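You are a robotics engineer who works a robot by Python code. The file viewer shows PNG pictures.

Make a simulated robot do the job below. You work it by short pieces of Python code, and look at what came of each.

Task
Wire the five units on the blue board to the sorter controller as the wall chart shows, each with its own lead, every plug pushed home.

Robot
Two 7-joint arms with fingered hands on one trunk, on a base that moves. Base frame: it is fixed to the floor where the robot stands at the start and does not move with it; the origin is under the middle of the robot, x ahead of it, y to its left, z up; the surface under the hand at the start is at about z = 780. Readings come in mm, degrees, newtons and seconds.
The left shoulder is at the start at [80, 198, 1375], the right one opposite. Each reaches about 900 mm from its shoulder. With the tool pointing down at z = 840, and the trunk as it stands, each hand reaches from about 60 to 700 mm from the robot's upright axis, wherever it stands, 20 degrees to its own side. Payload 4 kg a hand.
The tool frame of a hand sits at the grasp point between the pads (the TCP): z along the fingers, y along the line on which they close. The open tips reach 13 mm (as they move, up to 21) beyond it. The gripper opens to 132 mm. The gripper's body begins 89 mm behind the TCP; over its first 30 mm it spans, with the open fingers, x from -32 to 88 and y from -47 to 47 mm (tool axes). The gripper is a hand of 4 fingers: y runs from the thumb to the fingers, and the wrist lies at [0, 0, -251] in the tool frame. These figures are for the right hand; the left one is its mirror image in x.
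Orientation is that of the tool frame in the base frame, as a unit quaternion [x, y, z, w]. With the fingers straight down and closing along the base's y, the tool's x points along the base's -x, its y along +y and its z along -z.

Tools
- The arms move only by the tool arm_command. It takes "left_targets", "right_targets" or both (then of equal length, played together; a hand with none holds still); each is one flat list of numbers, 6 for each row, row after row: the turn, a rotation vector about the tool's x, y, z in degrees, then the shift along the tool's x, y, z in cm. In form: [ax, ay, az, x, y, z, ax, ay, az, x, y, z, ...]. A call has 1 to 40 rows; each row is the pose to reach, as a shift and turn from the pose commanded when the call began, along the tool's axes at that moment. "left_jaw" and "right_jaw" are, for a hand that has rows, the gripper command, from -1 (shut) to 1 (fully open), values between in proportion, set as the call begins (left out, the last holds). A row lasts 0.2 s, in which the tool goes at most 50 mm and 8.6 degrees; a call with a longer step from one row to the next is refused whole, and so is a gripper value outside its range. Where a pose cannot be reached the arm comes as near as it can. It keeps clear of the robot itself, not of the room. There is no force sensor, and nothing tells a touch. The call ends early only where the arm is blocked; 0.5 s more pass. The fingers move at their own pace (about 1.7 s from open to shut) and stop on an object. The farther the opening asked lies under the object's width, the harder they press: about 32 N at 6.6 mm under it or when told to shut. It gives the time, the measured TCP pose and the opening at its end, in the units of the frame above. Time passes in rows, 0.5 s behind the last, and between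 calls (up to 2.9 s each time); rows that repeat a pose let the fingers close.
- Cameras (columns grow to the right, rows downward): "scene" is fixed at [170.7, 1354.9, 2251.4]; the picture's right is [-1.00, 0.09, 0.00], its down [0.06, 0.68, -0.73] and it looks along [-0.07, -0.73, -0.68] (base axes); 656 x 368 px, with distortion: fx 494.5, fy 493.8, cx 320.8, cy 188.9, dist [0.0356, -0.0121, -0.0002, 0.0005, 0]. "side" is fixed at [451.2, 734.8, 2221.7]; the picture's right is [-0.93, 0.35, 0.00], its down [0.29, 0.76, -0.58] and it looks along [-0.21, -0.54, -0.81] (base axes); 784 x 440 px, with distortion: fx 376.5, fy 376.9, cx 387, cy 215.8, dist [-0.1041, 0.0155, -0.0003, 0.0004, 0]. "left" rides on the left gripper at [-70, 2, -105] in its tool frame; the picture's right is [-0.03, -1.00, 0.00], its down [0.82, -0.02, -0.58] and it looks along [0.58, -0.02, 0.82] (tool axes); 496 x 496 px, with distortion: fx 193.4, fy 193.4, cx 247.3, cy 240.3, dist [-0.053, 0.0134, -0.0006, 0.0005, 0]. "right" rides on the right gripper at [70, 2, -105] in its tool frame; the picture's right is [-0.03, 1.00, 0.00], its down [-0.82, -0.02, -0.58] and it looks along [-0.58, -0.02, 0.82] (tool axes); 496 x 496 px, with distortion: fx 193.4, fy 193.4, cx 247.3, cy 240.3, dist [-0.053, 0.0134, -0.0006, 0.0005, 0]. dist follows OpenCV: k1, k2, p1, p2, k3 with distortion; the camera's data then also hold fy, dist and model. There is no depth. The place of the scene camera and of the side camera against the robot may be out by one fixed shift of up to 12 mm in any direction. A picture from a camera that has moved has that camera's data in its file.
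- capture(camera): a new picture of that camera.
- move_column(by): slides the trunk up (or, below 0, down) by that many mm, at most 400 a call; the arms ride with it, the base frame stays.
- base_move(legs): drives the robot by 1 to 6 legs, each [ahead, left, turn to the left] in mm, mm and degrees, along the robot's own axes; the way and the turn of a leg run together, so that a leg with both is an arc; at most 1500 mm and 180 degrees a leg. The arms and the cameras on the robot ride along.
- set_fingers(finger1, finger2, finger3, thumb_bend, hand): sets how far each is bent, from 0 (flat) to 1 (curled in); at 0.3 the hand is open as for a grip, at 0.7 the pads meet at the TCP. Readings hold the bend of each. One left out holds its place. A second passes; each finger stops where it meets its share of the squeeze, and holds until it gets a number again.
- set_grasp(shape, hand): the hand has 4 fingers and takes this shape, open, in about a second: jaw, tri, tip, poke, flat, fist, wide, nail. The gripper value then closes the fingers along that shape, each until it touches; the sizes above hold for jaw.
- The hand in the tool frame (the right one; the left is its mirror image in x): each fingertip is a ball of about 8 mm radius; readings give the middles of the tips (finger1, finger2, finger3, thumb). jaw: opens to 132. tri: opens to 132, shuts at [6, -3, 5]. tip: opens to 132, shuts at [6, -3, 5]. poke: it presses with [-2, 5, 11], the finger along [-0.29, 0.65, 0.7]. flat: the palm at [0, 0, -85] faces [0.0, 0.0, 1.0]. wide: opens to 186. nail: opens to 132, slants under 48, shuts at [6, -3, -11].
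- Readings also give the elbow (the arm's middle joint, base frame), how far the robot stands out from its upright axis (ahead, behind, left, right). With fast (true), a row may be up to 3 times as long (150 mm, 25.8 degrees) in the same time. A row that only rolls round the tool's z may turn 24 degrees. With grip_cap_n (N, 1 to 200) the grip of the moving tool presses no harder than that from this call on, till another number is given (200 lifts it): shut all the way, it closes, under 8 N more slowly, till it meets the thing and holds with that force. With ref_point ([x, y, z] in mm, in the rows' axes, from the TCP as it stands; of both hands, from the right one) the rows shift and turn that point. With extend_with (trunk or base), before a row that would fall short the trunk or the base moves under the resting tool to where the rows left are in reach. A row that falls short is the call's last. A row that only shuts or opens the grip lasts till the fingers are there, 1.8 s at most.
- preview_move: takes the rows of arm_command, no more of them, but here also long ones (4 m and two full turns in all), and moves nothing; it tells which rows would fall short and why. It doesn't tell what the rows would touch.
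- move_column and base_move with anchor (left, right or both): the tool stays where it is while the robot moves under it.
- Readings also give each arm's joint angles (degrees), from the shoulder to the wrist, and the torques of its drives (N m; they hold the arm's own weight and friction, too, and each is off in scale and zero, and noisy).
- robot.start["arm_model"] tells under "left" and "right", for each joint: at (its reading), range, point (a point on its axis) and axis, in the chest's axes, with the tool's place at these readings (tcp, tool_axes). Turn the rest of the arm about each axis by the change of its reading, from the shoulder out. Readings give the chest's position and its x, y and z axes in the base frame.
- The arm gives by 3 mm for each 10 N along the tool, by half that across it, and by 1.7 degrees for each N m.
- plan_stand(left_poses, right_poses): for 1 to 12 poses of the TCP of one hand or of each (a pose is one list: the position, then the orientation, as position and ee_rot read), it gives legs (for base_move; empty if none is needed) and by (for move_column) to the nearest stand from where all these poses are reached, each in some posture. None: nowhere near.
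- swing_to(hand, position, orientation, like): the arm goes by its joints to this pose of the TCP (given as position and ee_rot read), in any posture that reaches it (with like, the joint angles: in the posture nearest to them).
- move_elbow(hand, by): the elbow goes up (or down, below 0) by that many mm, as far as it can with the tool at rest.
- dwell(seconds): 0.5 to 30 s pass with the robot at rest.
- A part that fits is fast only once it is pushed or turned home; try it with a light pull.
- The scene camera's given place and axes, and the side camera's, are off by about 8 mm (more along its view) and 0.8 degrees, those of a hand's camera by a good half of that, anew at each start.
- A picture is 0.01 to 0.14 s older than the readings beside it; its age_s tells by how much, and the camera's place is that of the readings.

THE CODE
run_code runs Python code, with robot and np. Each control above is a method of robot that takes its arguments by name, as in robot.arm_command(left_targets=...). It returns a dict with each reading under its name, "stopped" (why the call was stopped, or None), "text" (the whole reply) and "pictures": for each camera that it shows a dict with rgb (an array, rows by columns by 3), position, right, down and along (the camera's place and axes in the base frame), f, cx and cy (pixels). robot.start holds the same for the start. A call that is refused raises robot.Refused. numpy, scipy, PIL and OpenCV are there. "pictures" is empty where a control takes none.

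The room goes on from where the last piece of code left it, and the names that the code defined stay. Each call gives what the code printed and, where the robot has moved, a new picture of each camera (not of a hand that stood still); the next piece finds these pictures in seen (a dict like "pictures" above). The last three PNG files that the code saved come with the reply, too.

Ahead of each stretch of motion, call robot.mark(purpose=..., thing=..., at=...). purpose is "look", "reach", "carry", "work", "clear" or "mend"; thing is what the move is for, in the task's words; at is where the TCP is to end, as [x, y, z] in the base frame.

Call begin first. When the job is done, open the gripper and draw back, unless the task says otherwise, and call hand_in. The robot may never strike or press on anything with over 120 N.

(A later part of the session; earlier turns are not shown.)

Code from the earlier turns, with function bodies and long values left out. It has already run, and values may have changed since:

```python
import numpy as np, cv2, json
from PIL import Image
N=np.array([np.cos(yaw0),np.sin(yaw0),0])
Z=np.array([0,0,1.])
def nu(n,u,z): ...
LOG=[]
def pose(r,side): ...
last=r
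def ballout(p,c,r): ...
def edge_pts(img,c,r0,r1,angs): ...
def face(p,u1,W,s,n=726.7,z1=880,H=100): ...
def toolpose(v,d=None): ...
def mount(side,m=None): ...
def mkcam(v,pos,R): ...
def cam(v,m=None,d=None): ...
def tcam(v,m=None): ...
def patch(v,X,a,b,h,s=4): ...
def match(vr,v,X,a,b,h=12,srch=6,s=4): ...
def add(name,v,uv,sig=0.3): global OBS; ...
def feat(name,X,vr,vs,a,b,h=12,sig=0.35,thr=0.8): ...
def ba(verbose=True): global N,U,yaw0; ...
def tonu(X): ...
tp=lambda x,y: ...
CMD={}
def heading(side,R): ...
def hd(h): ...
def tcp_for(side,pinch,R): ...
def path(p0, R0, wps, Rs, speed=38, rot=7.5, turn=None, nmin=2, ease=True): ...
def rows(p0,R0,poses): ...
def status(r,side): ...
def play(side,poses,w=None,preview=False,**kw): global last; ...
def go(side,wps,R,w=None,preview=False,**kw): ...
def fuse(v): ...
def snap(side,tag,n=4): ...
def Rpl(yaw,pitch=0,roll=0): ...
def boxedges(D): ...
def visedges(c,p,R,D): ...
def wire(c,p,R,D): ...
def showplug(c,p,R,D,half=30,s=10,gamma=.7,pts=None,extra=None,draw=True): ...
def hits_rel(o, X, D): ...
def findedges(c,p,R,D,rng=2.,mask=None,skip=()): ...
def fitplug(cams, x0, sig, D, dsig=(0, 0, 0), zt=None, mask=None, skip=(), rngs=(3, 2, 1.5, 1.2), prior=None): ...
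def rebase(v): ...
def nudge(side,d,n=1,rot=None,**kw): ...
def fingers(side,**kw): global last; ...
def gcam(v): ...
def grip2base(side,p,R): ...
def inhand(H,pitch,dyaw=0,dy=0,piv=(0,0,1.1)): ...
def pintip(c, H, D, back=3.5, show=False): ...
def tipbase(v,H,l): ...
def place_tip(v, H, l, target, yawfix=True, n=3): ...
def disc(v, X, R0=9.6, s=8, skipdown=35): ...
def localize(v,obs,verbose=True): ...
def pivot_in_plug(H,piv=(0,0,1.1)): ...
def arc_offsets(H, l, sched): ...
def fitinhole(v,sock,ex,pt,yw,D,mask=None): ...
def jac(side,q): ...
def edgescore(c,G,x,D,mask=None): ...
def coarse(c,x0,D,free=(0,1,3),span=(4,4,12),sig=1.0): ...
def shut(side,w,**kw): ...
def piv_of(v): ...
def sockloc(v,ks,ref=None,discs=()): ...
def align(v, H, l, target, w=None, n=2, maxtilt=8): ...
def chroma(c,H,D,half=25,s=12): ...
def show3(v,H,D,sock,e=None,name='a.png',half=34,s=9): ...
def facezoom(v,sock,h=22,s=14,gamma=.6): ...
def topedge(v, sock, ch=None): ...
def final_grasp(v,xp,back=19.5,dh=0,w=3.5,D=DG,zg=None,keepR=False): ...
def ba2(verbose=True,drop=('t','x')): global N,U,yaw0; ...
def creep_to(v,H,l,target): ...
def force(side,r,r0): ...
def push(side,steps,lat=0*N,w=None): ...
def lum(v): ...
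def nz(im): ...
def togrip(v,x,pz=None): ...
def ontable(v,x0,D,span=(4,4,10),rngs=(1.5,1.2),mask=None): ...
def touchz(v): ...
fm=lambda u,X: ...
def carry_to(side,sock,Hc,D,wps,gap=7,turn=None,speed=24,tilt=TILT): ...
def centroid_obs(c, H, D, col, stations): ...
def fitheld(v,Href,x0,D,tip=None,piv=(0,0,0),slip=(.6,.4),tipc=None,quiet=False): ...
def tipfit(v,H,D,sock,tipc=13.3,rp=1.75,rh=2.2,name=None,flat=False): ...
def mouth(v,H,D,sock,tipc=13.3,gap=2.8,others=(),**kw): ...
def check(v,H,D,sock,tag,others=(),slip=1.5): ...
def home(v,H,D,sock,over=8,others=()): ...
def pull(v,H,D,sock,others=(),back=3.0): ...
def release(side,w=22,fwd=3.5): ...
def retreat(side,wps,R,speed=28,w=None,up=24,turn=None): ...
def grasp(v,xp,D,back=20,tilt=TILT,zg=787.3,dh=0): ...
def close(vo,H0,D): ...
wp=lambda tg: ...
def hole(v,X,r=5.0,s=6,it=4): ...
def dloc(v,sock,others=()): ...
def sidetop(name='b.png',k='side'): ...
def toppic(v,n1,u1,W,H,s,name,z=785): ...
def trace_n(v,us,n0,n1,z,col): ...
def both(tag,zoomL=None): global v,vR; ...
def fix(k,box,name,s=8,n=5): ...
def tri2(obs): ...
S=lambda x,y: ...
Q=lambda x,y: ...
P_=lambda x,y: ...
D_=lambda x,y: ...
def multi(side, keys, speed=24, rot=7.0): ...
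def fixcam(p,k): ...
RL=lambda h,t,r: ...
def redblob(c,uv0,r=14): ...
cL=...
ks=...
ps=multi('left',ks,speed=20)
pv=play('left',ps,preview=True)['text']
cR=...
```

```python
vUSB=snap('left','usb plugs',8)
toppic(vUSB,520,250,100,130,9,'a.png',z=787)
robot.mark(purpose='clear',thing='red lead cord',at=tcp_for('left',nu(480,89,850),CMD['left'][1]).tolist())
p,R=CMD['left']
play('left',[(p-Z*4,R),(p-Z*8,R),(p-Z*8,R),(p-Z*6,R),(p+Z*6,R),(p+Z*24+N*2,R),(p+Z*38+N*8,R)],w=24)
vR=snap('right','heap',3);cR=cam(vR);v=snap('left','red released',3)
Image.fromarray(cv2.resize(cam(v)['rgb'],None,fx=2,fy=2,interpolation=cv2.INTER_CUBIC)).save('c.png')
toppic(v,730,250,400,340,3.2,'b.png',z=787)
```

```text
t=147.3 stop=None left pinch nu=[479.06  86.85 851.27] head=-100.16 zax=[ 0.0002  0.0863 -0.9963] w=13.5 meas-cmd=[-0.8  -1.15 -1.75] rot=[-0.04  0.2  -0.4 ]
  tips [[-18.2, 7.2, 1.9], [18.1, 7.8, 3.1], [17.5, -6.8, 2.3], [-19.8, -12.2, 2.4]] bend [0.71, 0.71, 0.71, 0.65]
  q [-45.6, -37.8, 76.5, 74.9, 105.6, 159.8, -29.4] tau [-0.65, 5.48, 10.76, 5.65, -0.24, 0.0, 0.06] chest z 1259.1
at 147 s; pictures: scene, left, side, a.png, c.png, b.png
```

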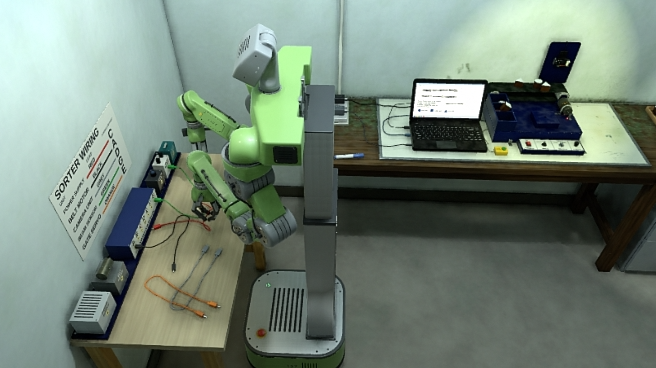

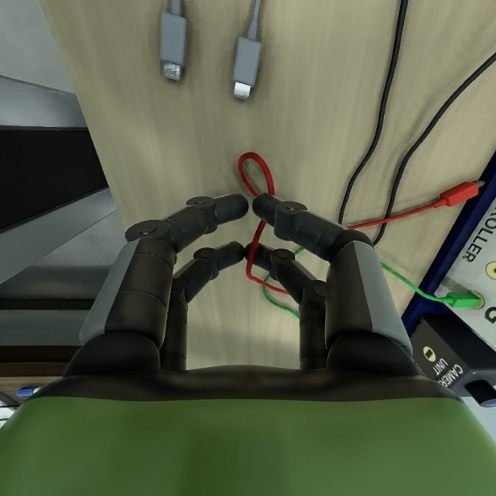

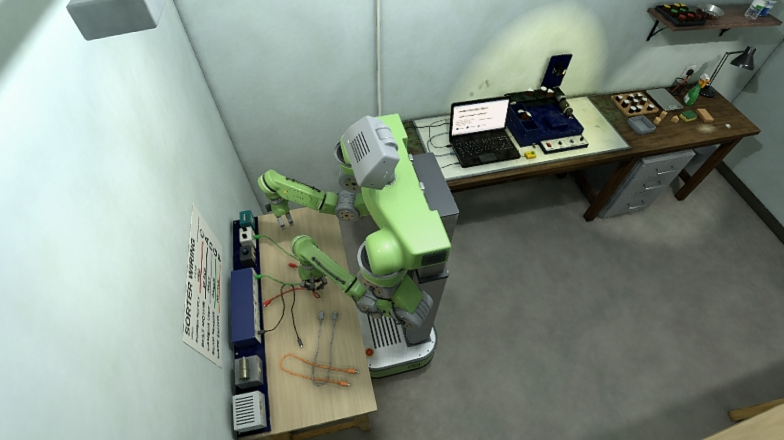

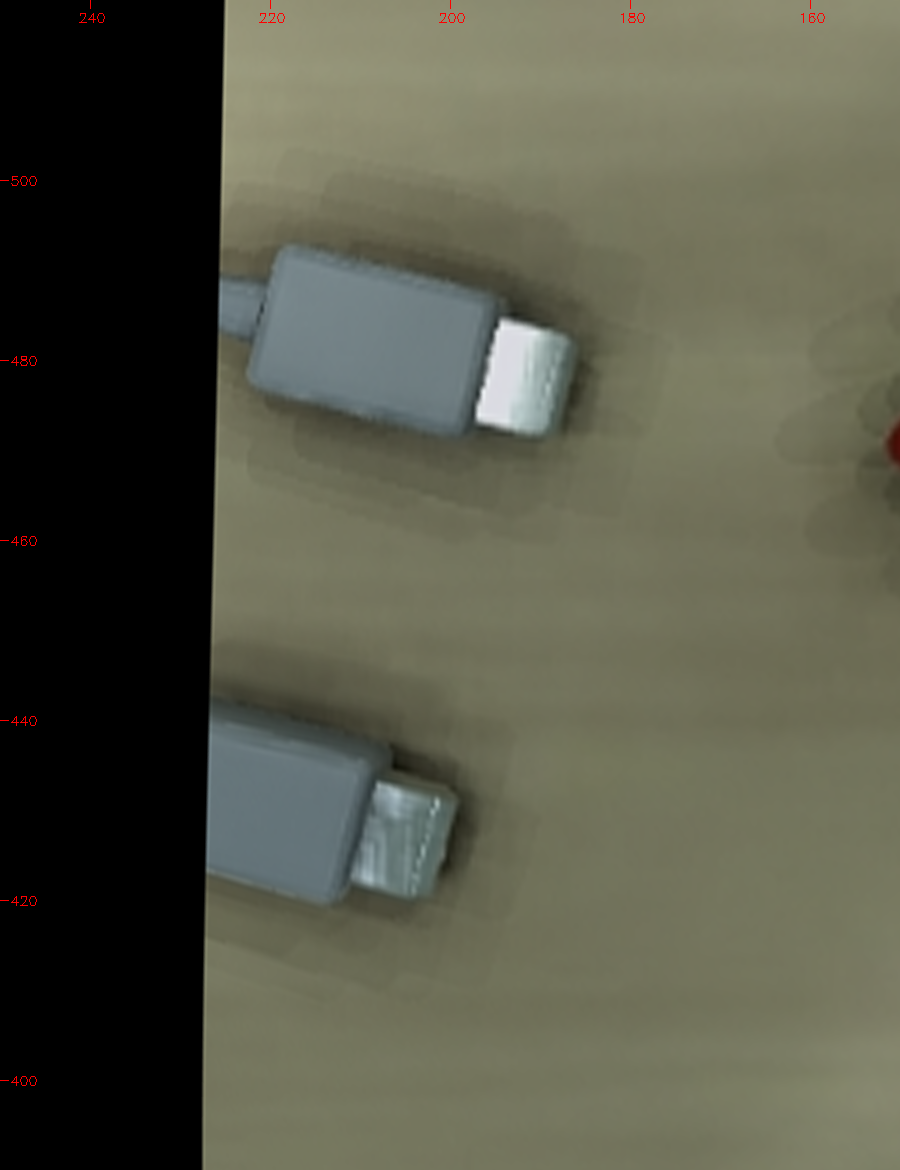

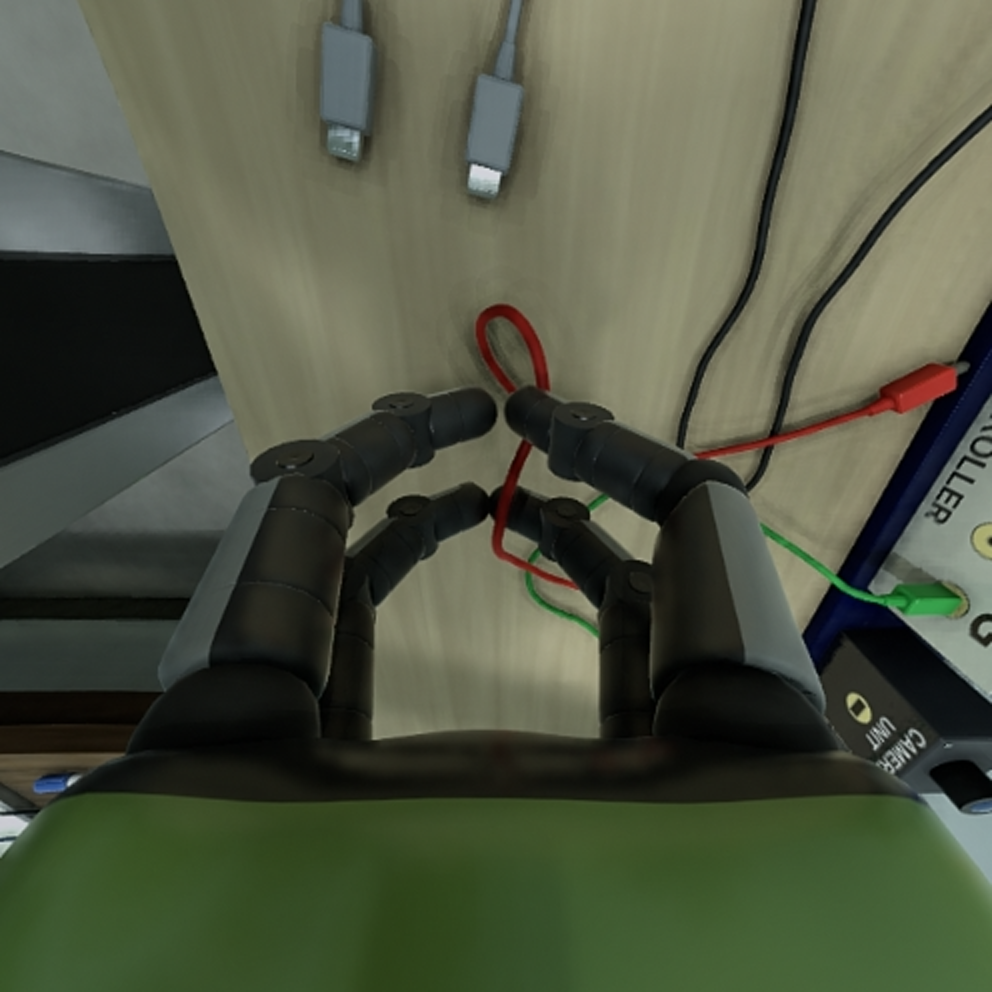

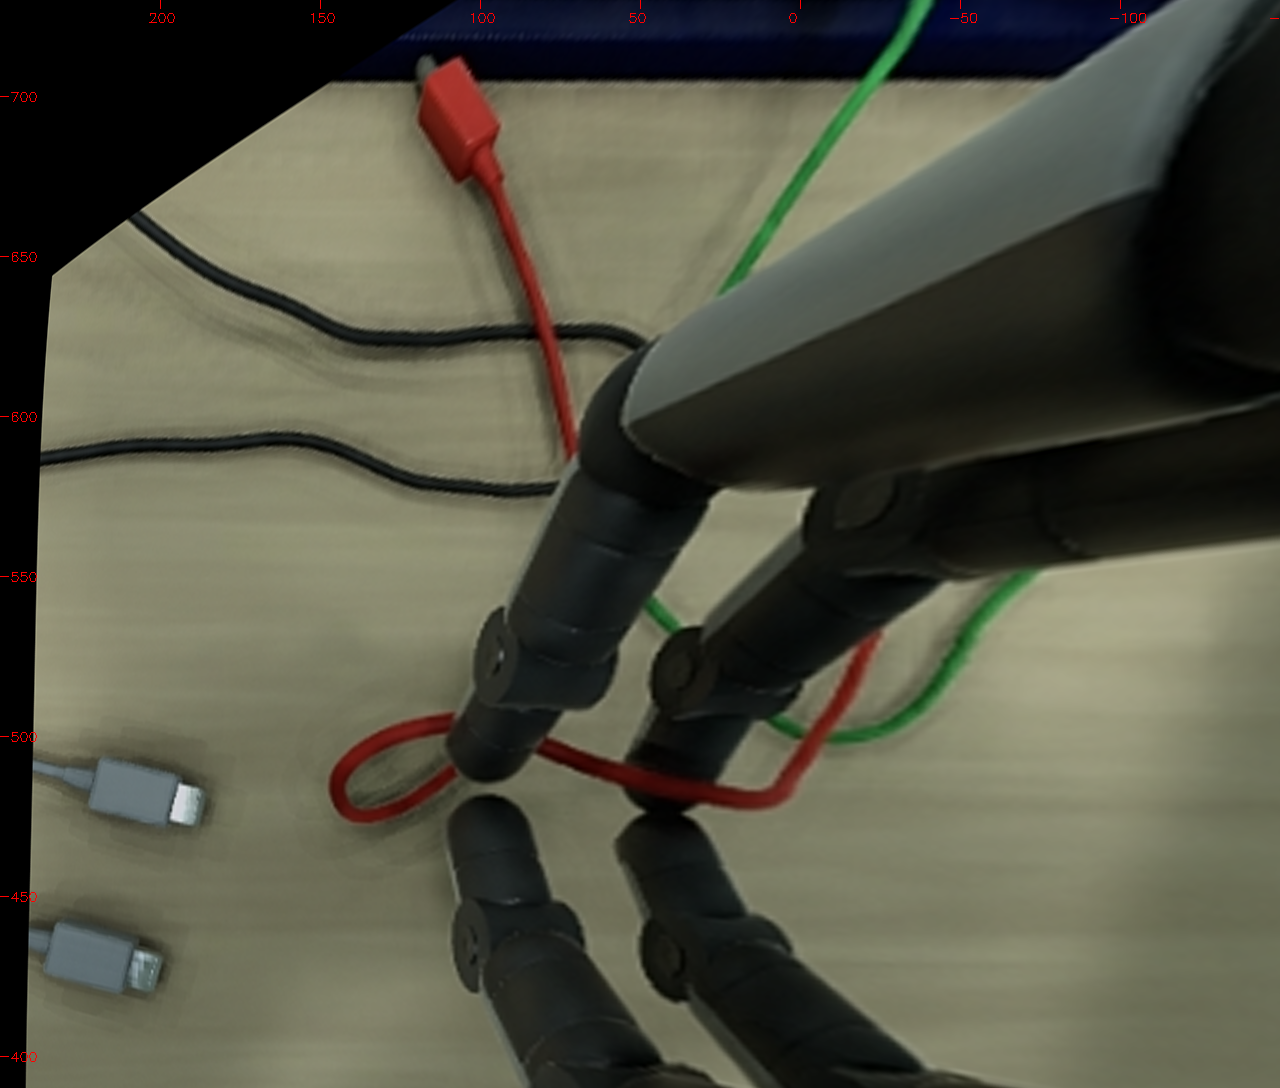

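```python
r=robot.capture(camera='left');print(r['text'][:700])
```

```text
taken
at 147 s; pictures: none, as the robot has not moved
```

```python
print(r.keys())
Image.fromarray(cv2.resize(r['pictures']['left']['rgb'][120:380,120:380],None,fx=4,fy=4,interpolation=cv2.INTER_CUBIC)).save('c.png')
print(last['text'][:600])
for rr in LOG[-9:]: print(rr['clock'],rr['left_gripper_width'],rr['left_bend'],rr['left_fingertips'])
```

```text
dict_keys(['stopped', 'text', 'taken', 'pictures'])
clock: 147.3
left_position: [489.5, 38.7, 857.8]
left_ee_rot: [-0.641, 0.766, 0.029, 0.032]
left_gripper_width: 13.5
left_shape: jaw
left_bend: [0.71, 0.71, 0.71, 0.65]
left_fingertips: [[-18.2, 7.2, 1.9], [18.1, 7.8, 3.1], [17.5, -6.8, 2.3], [-19.8, -12.2, 2.4]]
left_joint angles: [-45.6, -37.8, 76.5, 74.9, 105.6, 159.8, -29.4]
left_joint torques: [-0.65, 5.48, 10.76, 5.65, -0.24, 0.0, 0.06]
left_elbow: [309.2, 254.6, 1017.8]
right_position: [537.3, -270.3, 909.5]
right_ee_rot: [-0.063, 0.998, 0.001, 0.0]
right_gripper_width: 24.1
right_shape: jaw
right_bend: [0.63, 0.62, 0.62, 0.62]
right_fi
88.6 0.0 [0.68, 0.69, 0.69, 0.7] [[-17.5, 10.1, 6.9], [18.1, 8.0, 8.1], [18.8, -8.3, 8.5], [-17.4, -7.5, 7.5]]
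91.5 0.0 [0.71, 0.72, 0.72, 0.7] [[-17.3, 5.1, 5.2], [17.6, 3.2, 5.4], [18.1, -4.1, 4.7], [-17.4, -2.3, 4.1]]
93.8 0.0 [0.71, 0.72, 0.72, 0.7] [[-17.3, 5.1, 5.2], [17.6, 3.2, 5.4], [18.1, -4.1, 4.7], [-17.4, -2.3, 4.1]]
96.1 0.0 [0.71, 0.72, 0.72, 0.7] [[-17.3, 5.1, 5.2], [17.6, 3.2, 5.4], [18.1, -4.1, 4.7], [-17.4, -2.3, 4.1]]
116.9 0.0 [0.71, 0.72, 0.72, 0.7] [[-17.3, 5.1, 5.2], [17.6, 3.2, 5.4], [18.1, -4.1, 4.7], [-17.4, -2.3, 4.1]]
123.3 0.0 [0.71, 0.72, 0.72, 0.7] [[-17.3, 5.1, 5.2], [17.6, 3.2, 5.4], [18.1, -4.1, 4.7], [-17.4, -2.3, 4.1]]
127.3 0.0 [0.71, 0.72, 0.72, 0.7] [[-17.3, 5.1, 5.2], [17.6, 3.2, 5.4], [18.1, -4.1, 4.7], [-17.4, -2.3, 4.1]]
145.4 0.0 [0.71, 0.72, 0.72, 0.7] [[-17.3, 5.1, 5.2], [17.6, 3.2, 5.4], [18.1, -4.1, 4.7], [-18.6, -0.9, 3.3]]
147.3 13.5 [0.71, 0.71, 0.71, 0.65] [[-18.2, 7.2, 1.9], [18.1, 7.8, 3.1], [17.5, -6.8, 2.3], [-19.8, -12.2, 2.4]]
at 147 s; pictures: c.png
```

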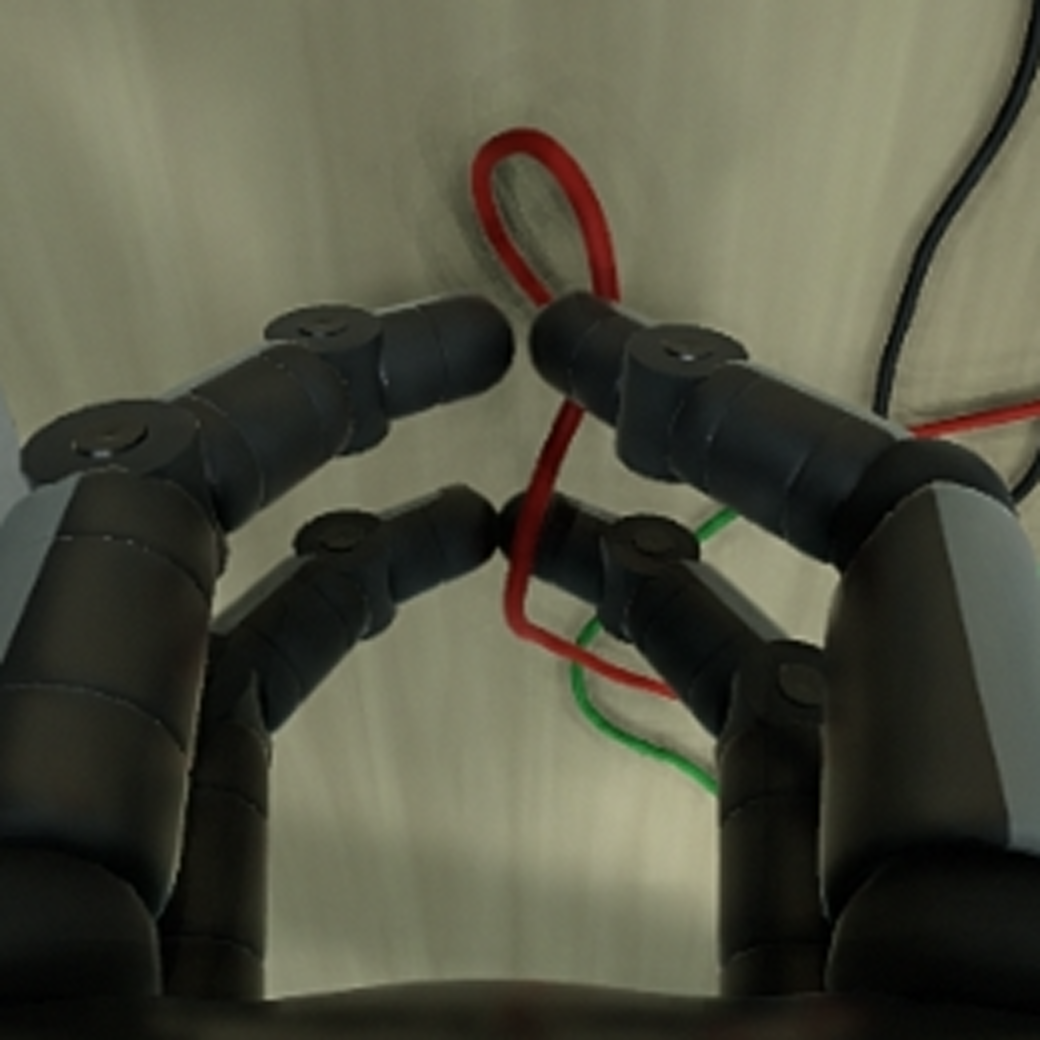

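```python
p,R=CMD['left']
robot.mark(purpose='mend',thing='red lead cord: let it off the fingertip',at=(p-Z*30).tolist())
play('left',[(p-Z*8,R),(p-Z*20-N*2,R),(p-Z*28-N*4,R),(p-Z*30-N*5,R)],w=55)
v=snap('left','red released',2)
Image.fromarray(cv2.resize(cam(v)['rgb'],None,fx=2,fy=2,interpolation=cv2.INTER_CUBIC)).save('c.png')
```

```text
t=148.6 stop=None left pinch nu=[473.45  88.01 821.27] head=-100.16 zax=[ 0.0002  0.0863 -0.9963] w=54.1 meas-cmd=[-1.4   0.01 -1.75] rot=[-0.04  0.2  -0.4 ]
  tips [[-17.8, 35.5, 4.3], [18.3, 34.8, 4.5], [17.9, -36.3, 5.7], [-18.4, -35.1, 5.0]] bend [0.54, 0.54, 0.53, 0.54]
  q [-46.2, -36.5, 69.1, 77.5, 114.2, 150.1, -19.9] tau [-0.94, 5.23, 10.47, 5.64, -0.22, 0.04, 0.06] chest z 1265.2
at 149 s; pictures: scene, left, side, c.png
```

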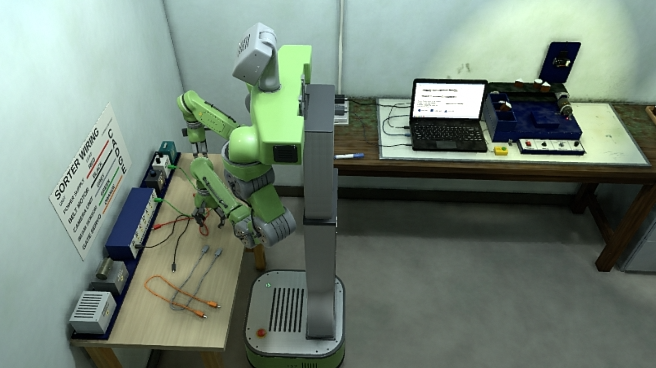

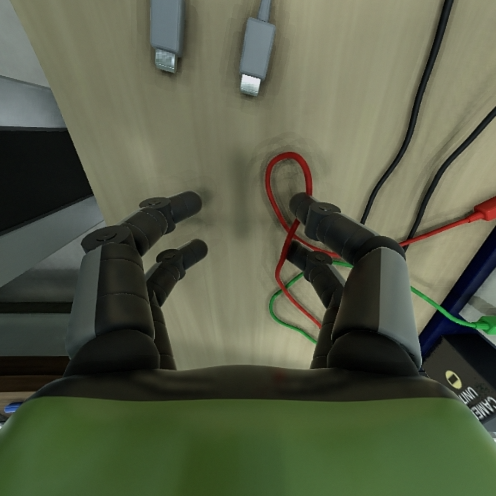

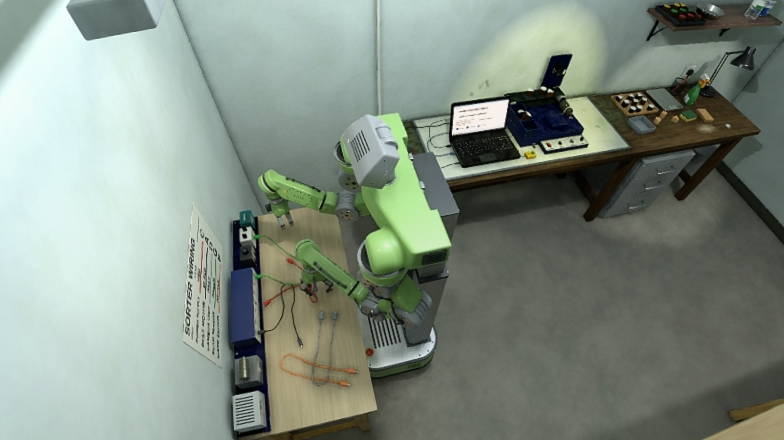

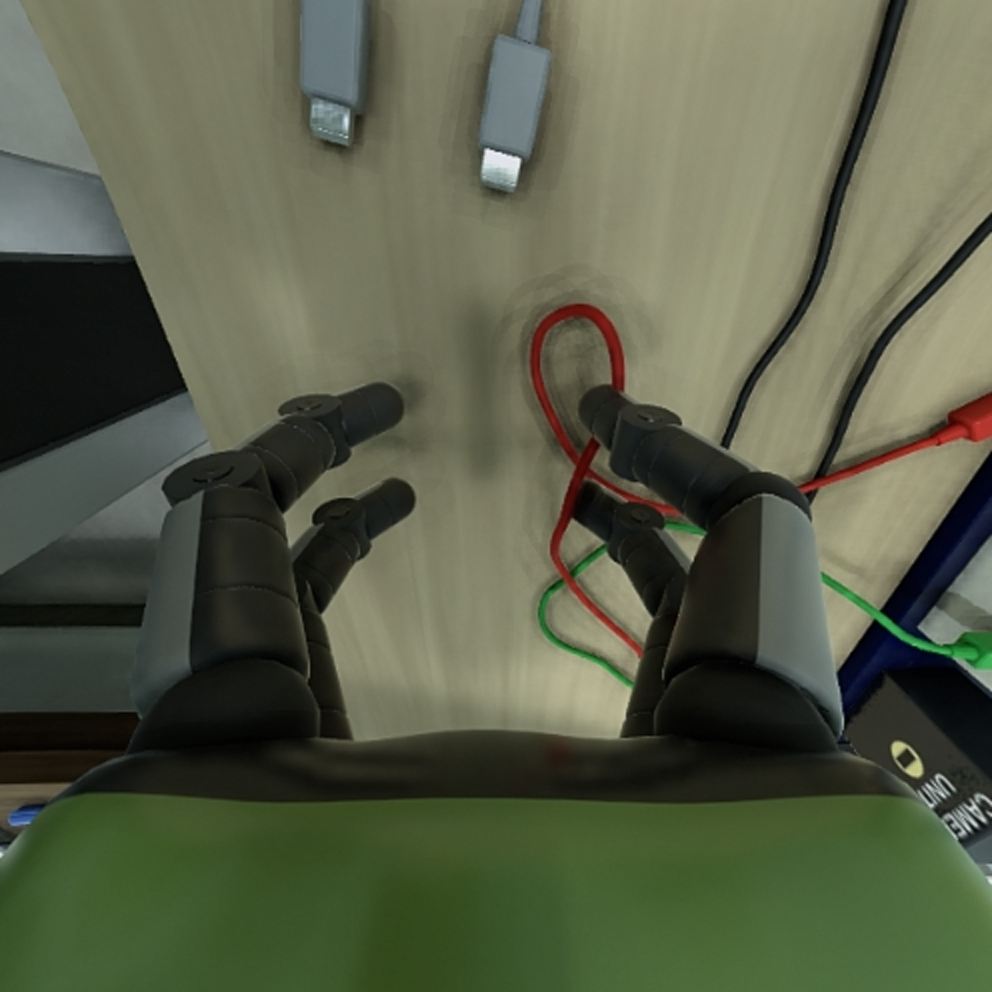

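```python
p,R=CMD['left']
play('left',[(p-Z*4-N*8,R),(p-Z*8-N*16,R),(p-Z*11-N*22,R),(p-Z*12-N*24,R)],w=115)
v=snap('left','red released',2)
Image.fromarray(cv2.resize(cam(v)['rgb'],None,fx=2,fy=2,interpolation=cv2.INTER_CUBIC)).save('c.png')
```

```text
t=149.8 stop=None left pinch nu=[449.68  87.09 808.96] head=-100.16 zax=[ 0.003   0.0864 -0.9963] w=114.8 meas-cmd=[-1.2  -0.91 -2.05] rot=[-0.04  0.04 -0.4 ]
  tips [[-17.6, 64.8, 6.1], [17.6, 64.7, 4.7], [18.0, -64.7, 5.3], [-18.7, -66.3, 5.8]] bend [0.35, 0.35, 0.35, 0.35]
  q [-49.6, -38.3, 65.4, 82.2, 115.7, 148.6, -15.2] tau [-0.28, 4.69, 10.4, 5.57, -0.18, 0.1, -0.01] chest z 1265.2
at 150 s; pictures: scene, left, side, c.png
```

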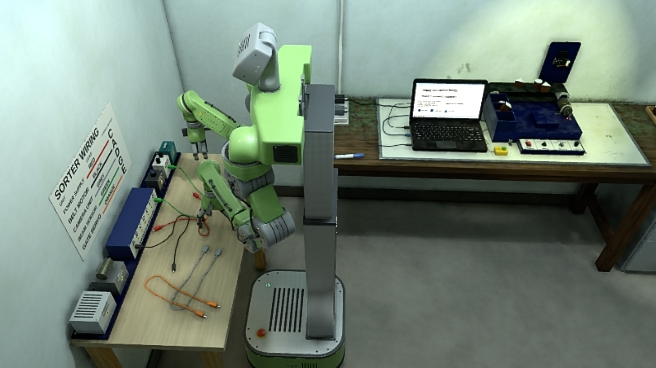

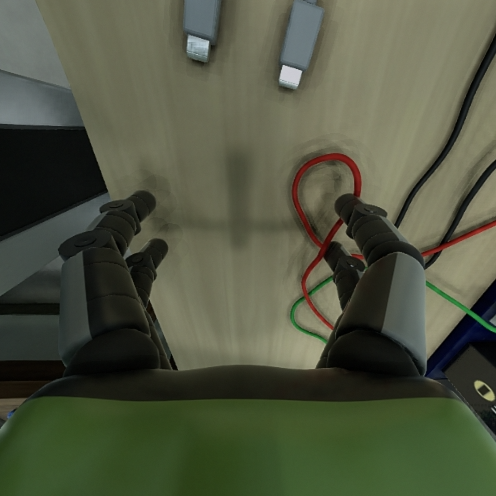

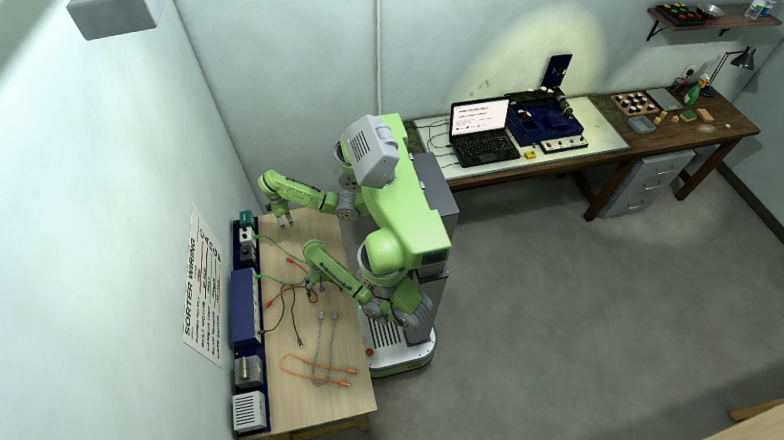

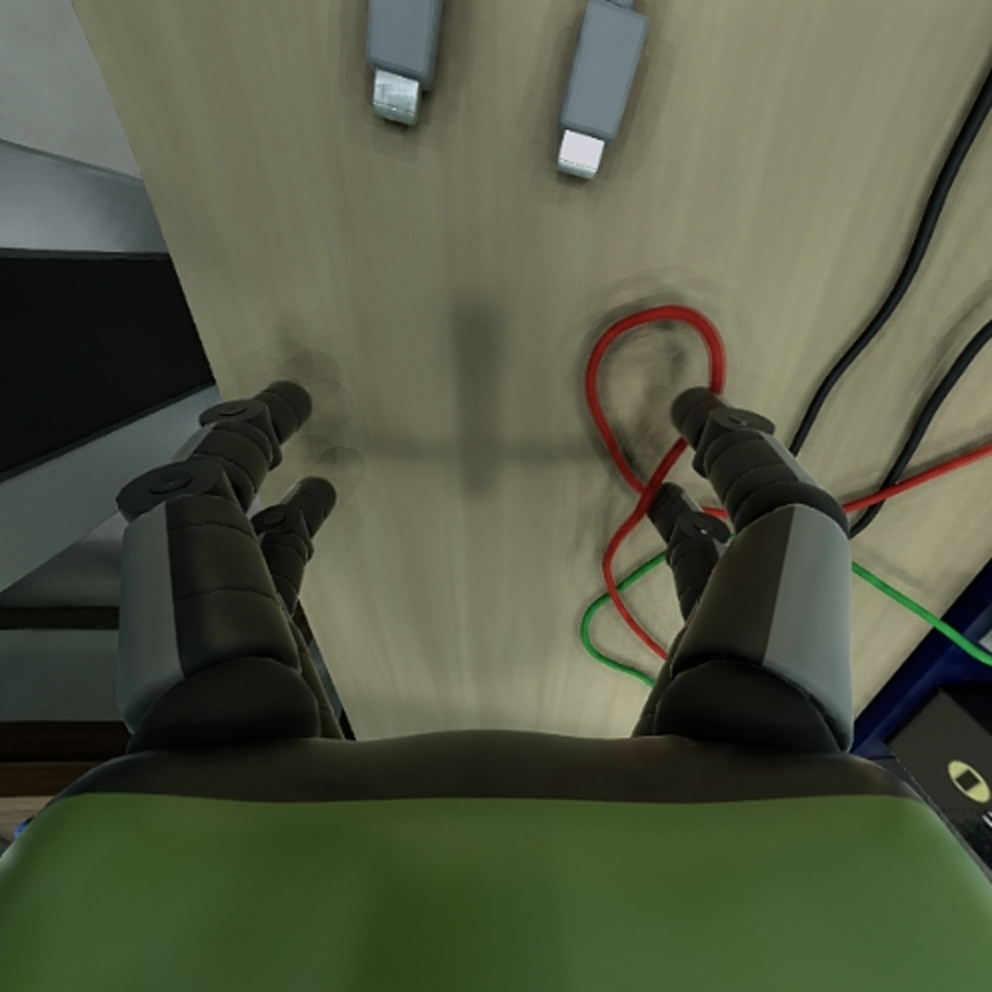

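```python
p,R=CMD['left']
robot.mark(purpose='clear',thing='red lead cord',at=(p+N*34+Z*34).tolist())
play('left',[(p+N*8,R),(p+N*19+Z*6,R),(p+N*28+Z*18,R),(p+N*36+Z*34,R)])
v=snap('left','red released',4)
Image.fromarray(cv2.resize(cam(v)['rgb'],None,fx=2,fy=2,interpolation=cv2.INTER_CUBIC)).save('c.png')
toppic(v,730,250,400,340,3.2,'b.png',z=787)
```

```text
t=151.4 stop=None left pinch nu=[486.47  85.23 844.27] head=-100.07 zax=[ 0.0002  0.0863 -0.9963] w=115.8 meas-cmd=[-0.41 -2.77 -0.75] rot=[-0.05  0.19 -0.31]
  tips [[-17.6, 64.8, 6.1], [17.6, 64.7, 4.7], [18.0, -64.7, 5.3], [-19.4, -65.0, 6.9]] bend [0.35, 0.35, 0.35, 0.35]
  q [-44.8, -36.7, 75.4, 73.1, 110.6, 154.2, -25.0] tau [-1.05, 5.7, 10.71, 5.75, -0.31, 0.03, 0.04] chest z 1265.1
at 151 s; pictures: scene, left, side, c.png, b.png
```

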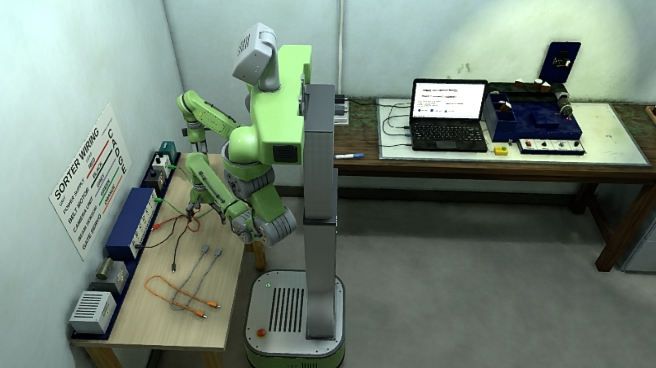

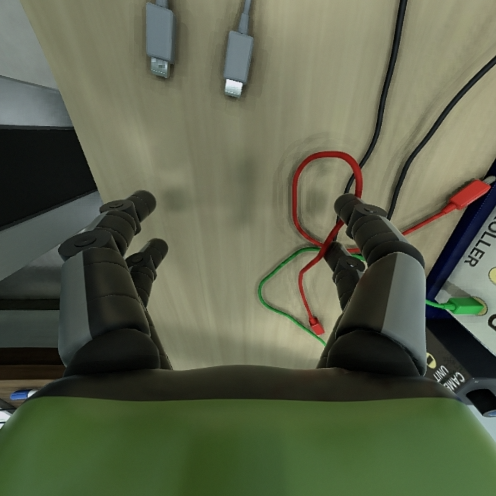

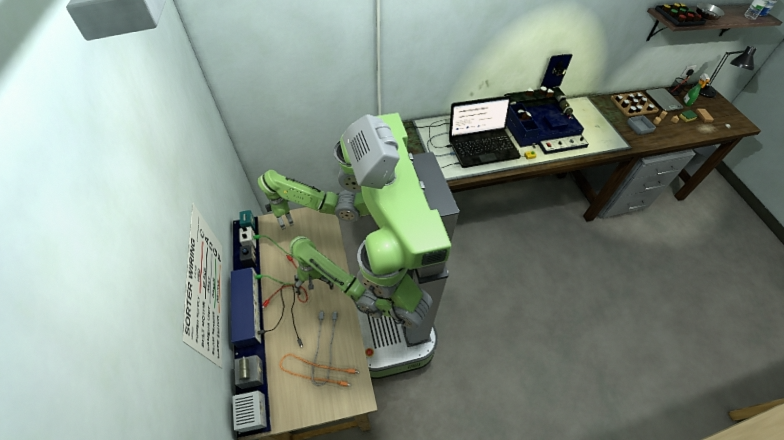

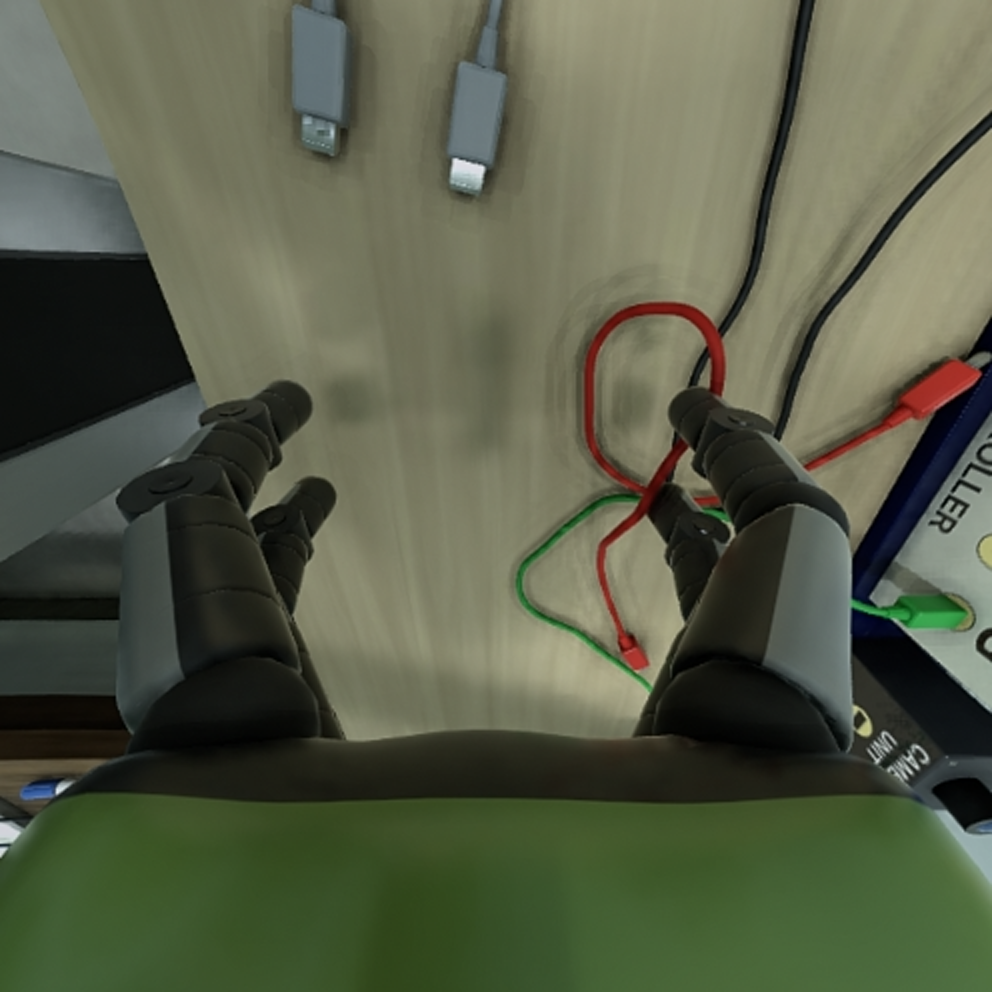

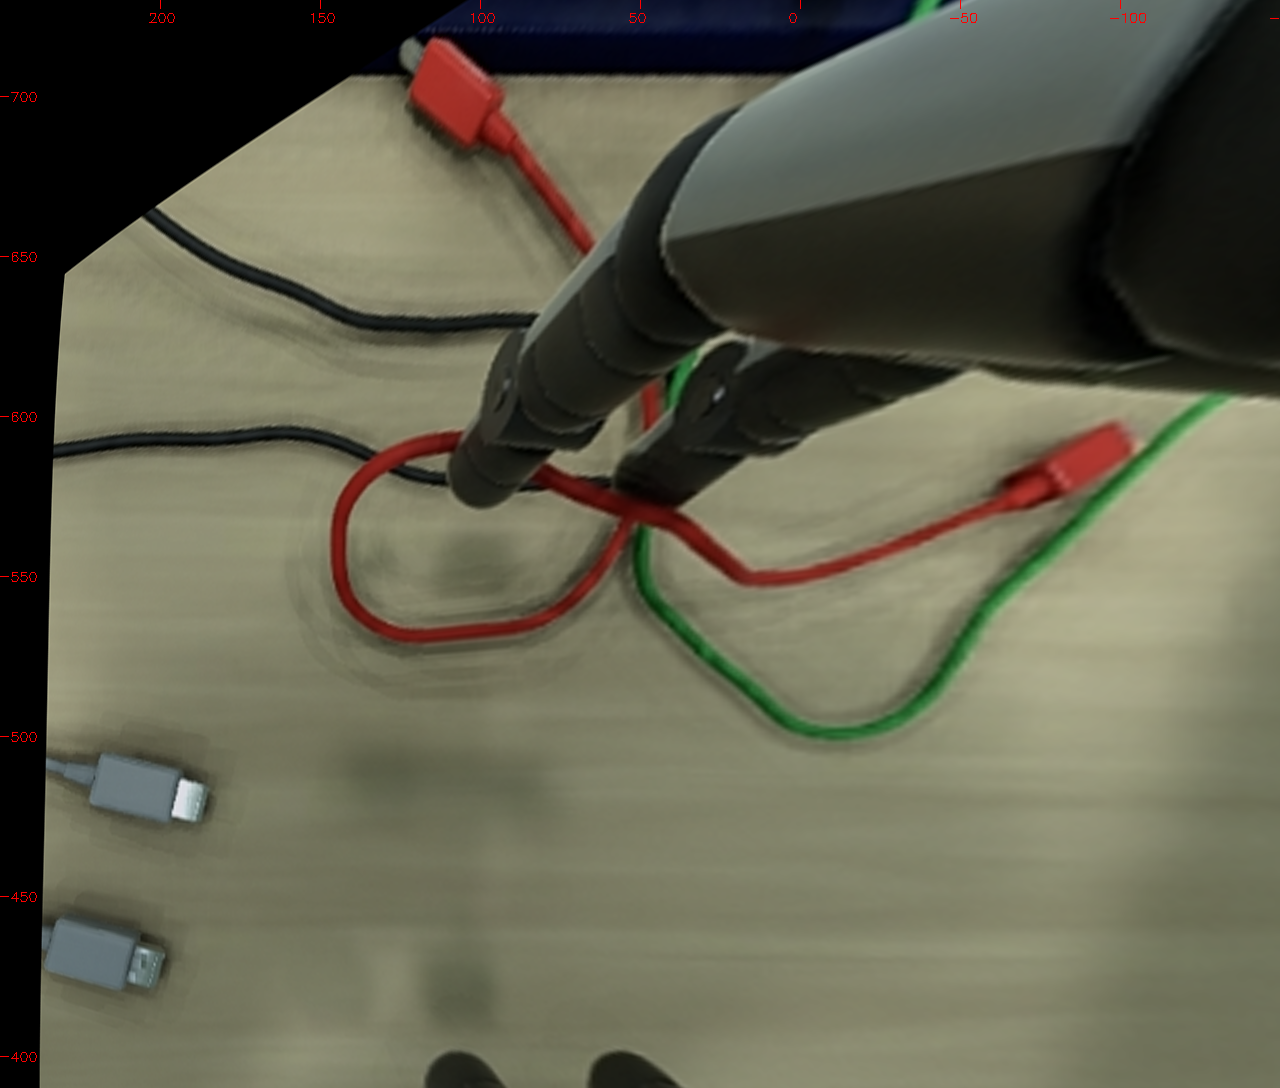

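```python
R=RL(-96,-5,0)
ps=multi('left',[(nu(450,100,838),RL(-95,-5,0)),(nu(412,108,822),R)],speed=14);pv=play('left',ps,preview=True)['text'];print(len(ps),pv[:200])
robot.mark(purpose='mend',thing='red lead: draw its plug back from the board edge',at=ps[-1][0].tolist())
play('left',ps,w=58)
v=snap('left','red dragged',4)
Image.fromarray(cv2.resize(cam(v)['rgb'],None,fx=2,fy=2,interpolation=cv2.INTER_CUBIC)).save('c.png')
toppic(v,730,250,400,340,3.2,'b.png',z=787)
vR=snap('right','heap',3);toppic(vR,730,250,400,340,3.2,'a.png',z=787)
```

```text
8 every row is in reach
left fingertips at the last pose, as now bent (base frame): [[367.0, 101.0, 823.0], [359.0, 66.0, 821.0], [485.0, 35.0, 821.0], [494.0, 71.0, 823.0]]
t=153.5 stop=None left pinch nu=[411.57 108.39 820.43] head=-103.83 zax=[ 0.01    0.0878 -0.9961] w=14.5 meas-cmd=[-0.41  0.38 -1.55] rot=[ 0.06 -0.05 -0.08]
  tips [[-18.2, 3.1, 1.6], [18.5, 6.5, 1.6], [18.5, -6.3, 2.5], [-18.7, -16.5, 3.4]] bend [0.73, 0.72, 0.71, 0.64]
  q [-53.0, -48.1, 67.4, 91.0, 113.9, 150.5, -17.3] tau [-0.25, 2.35, 9.69, 5.65, -0.23, 0.17, -0.02] chest z 1265.2
at 154 s; pictures: scene, left, side, c.png, b.png, a.png
```

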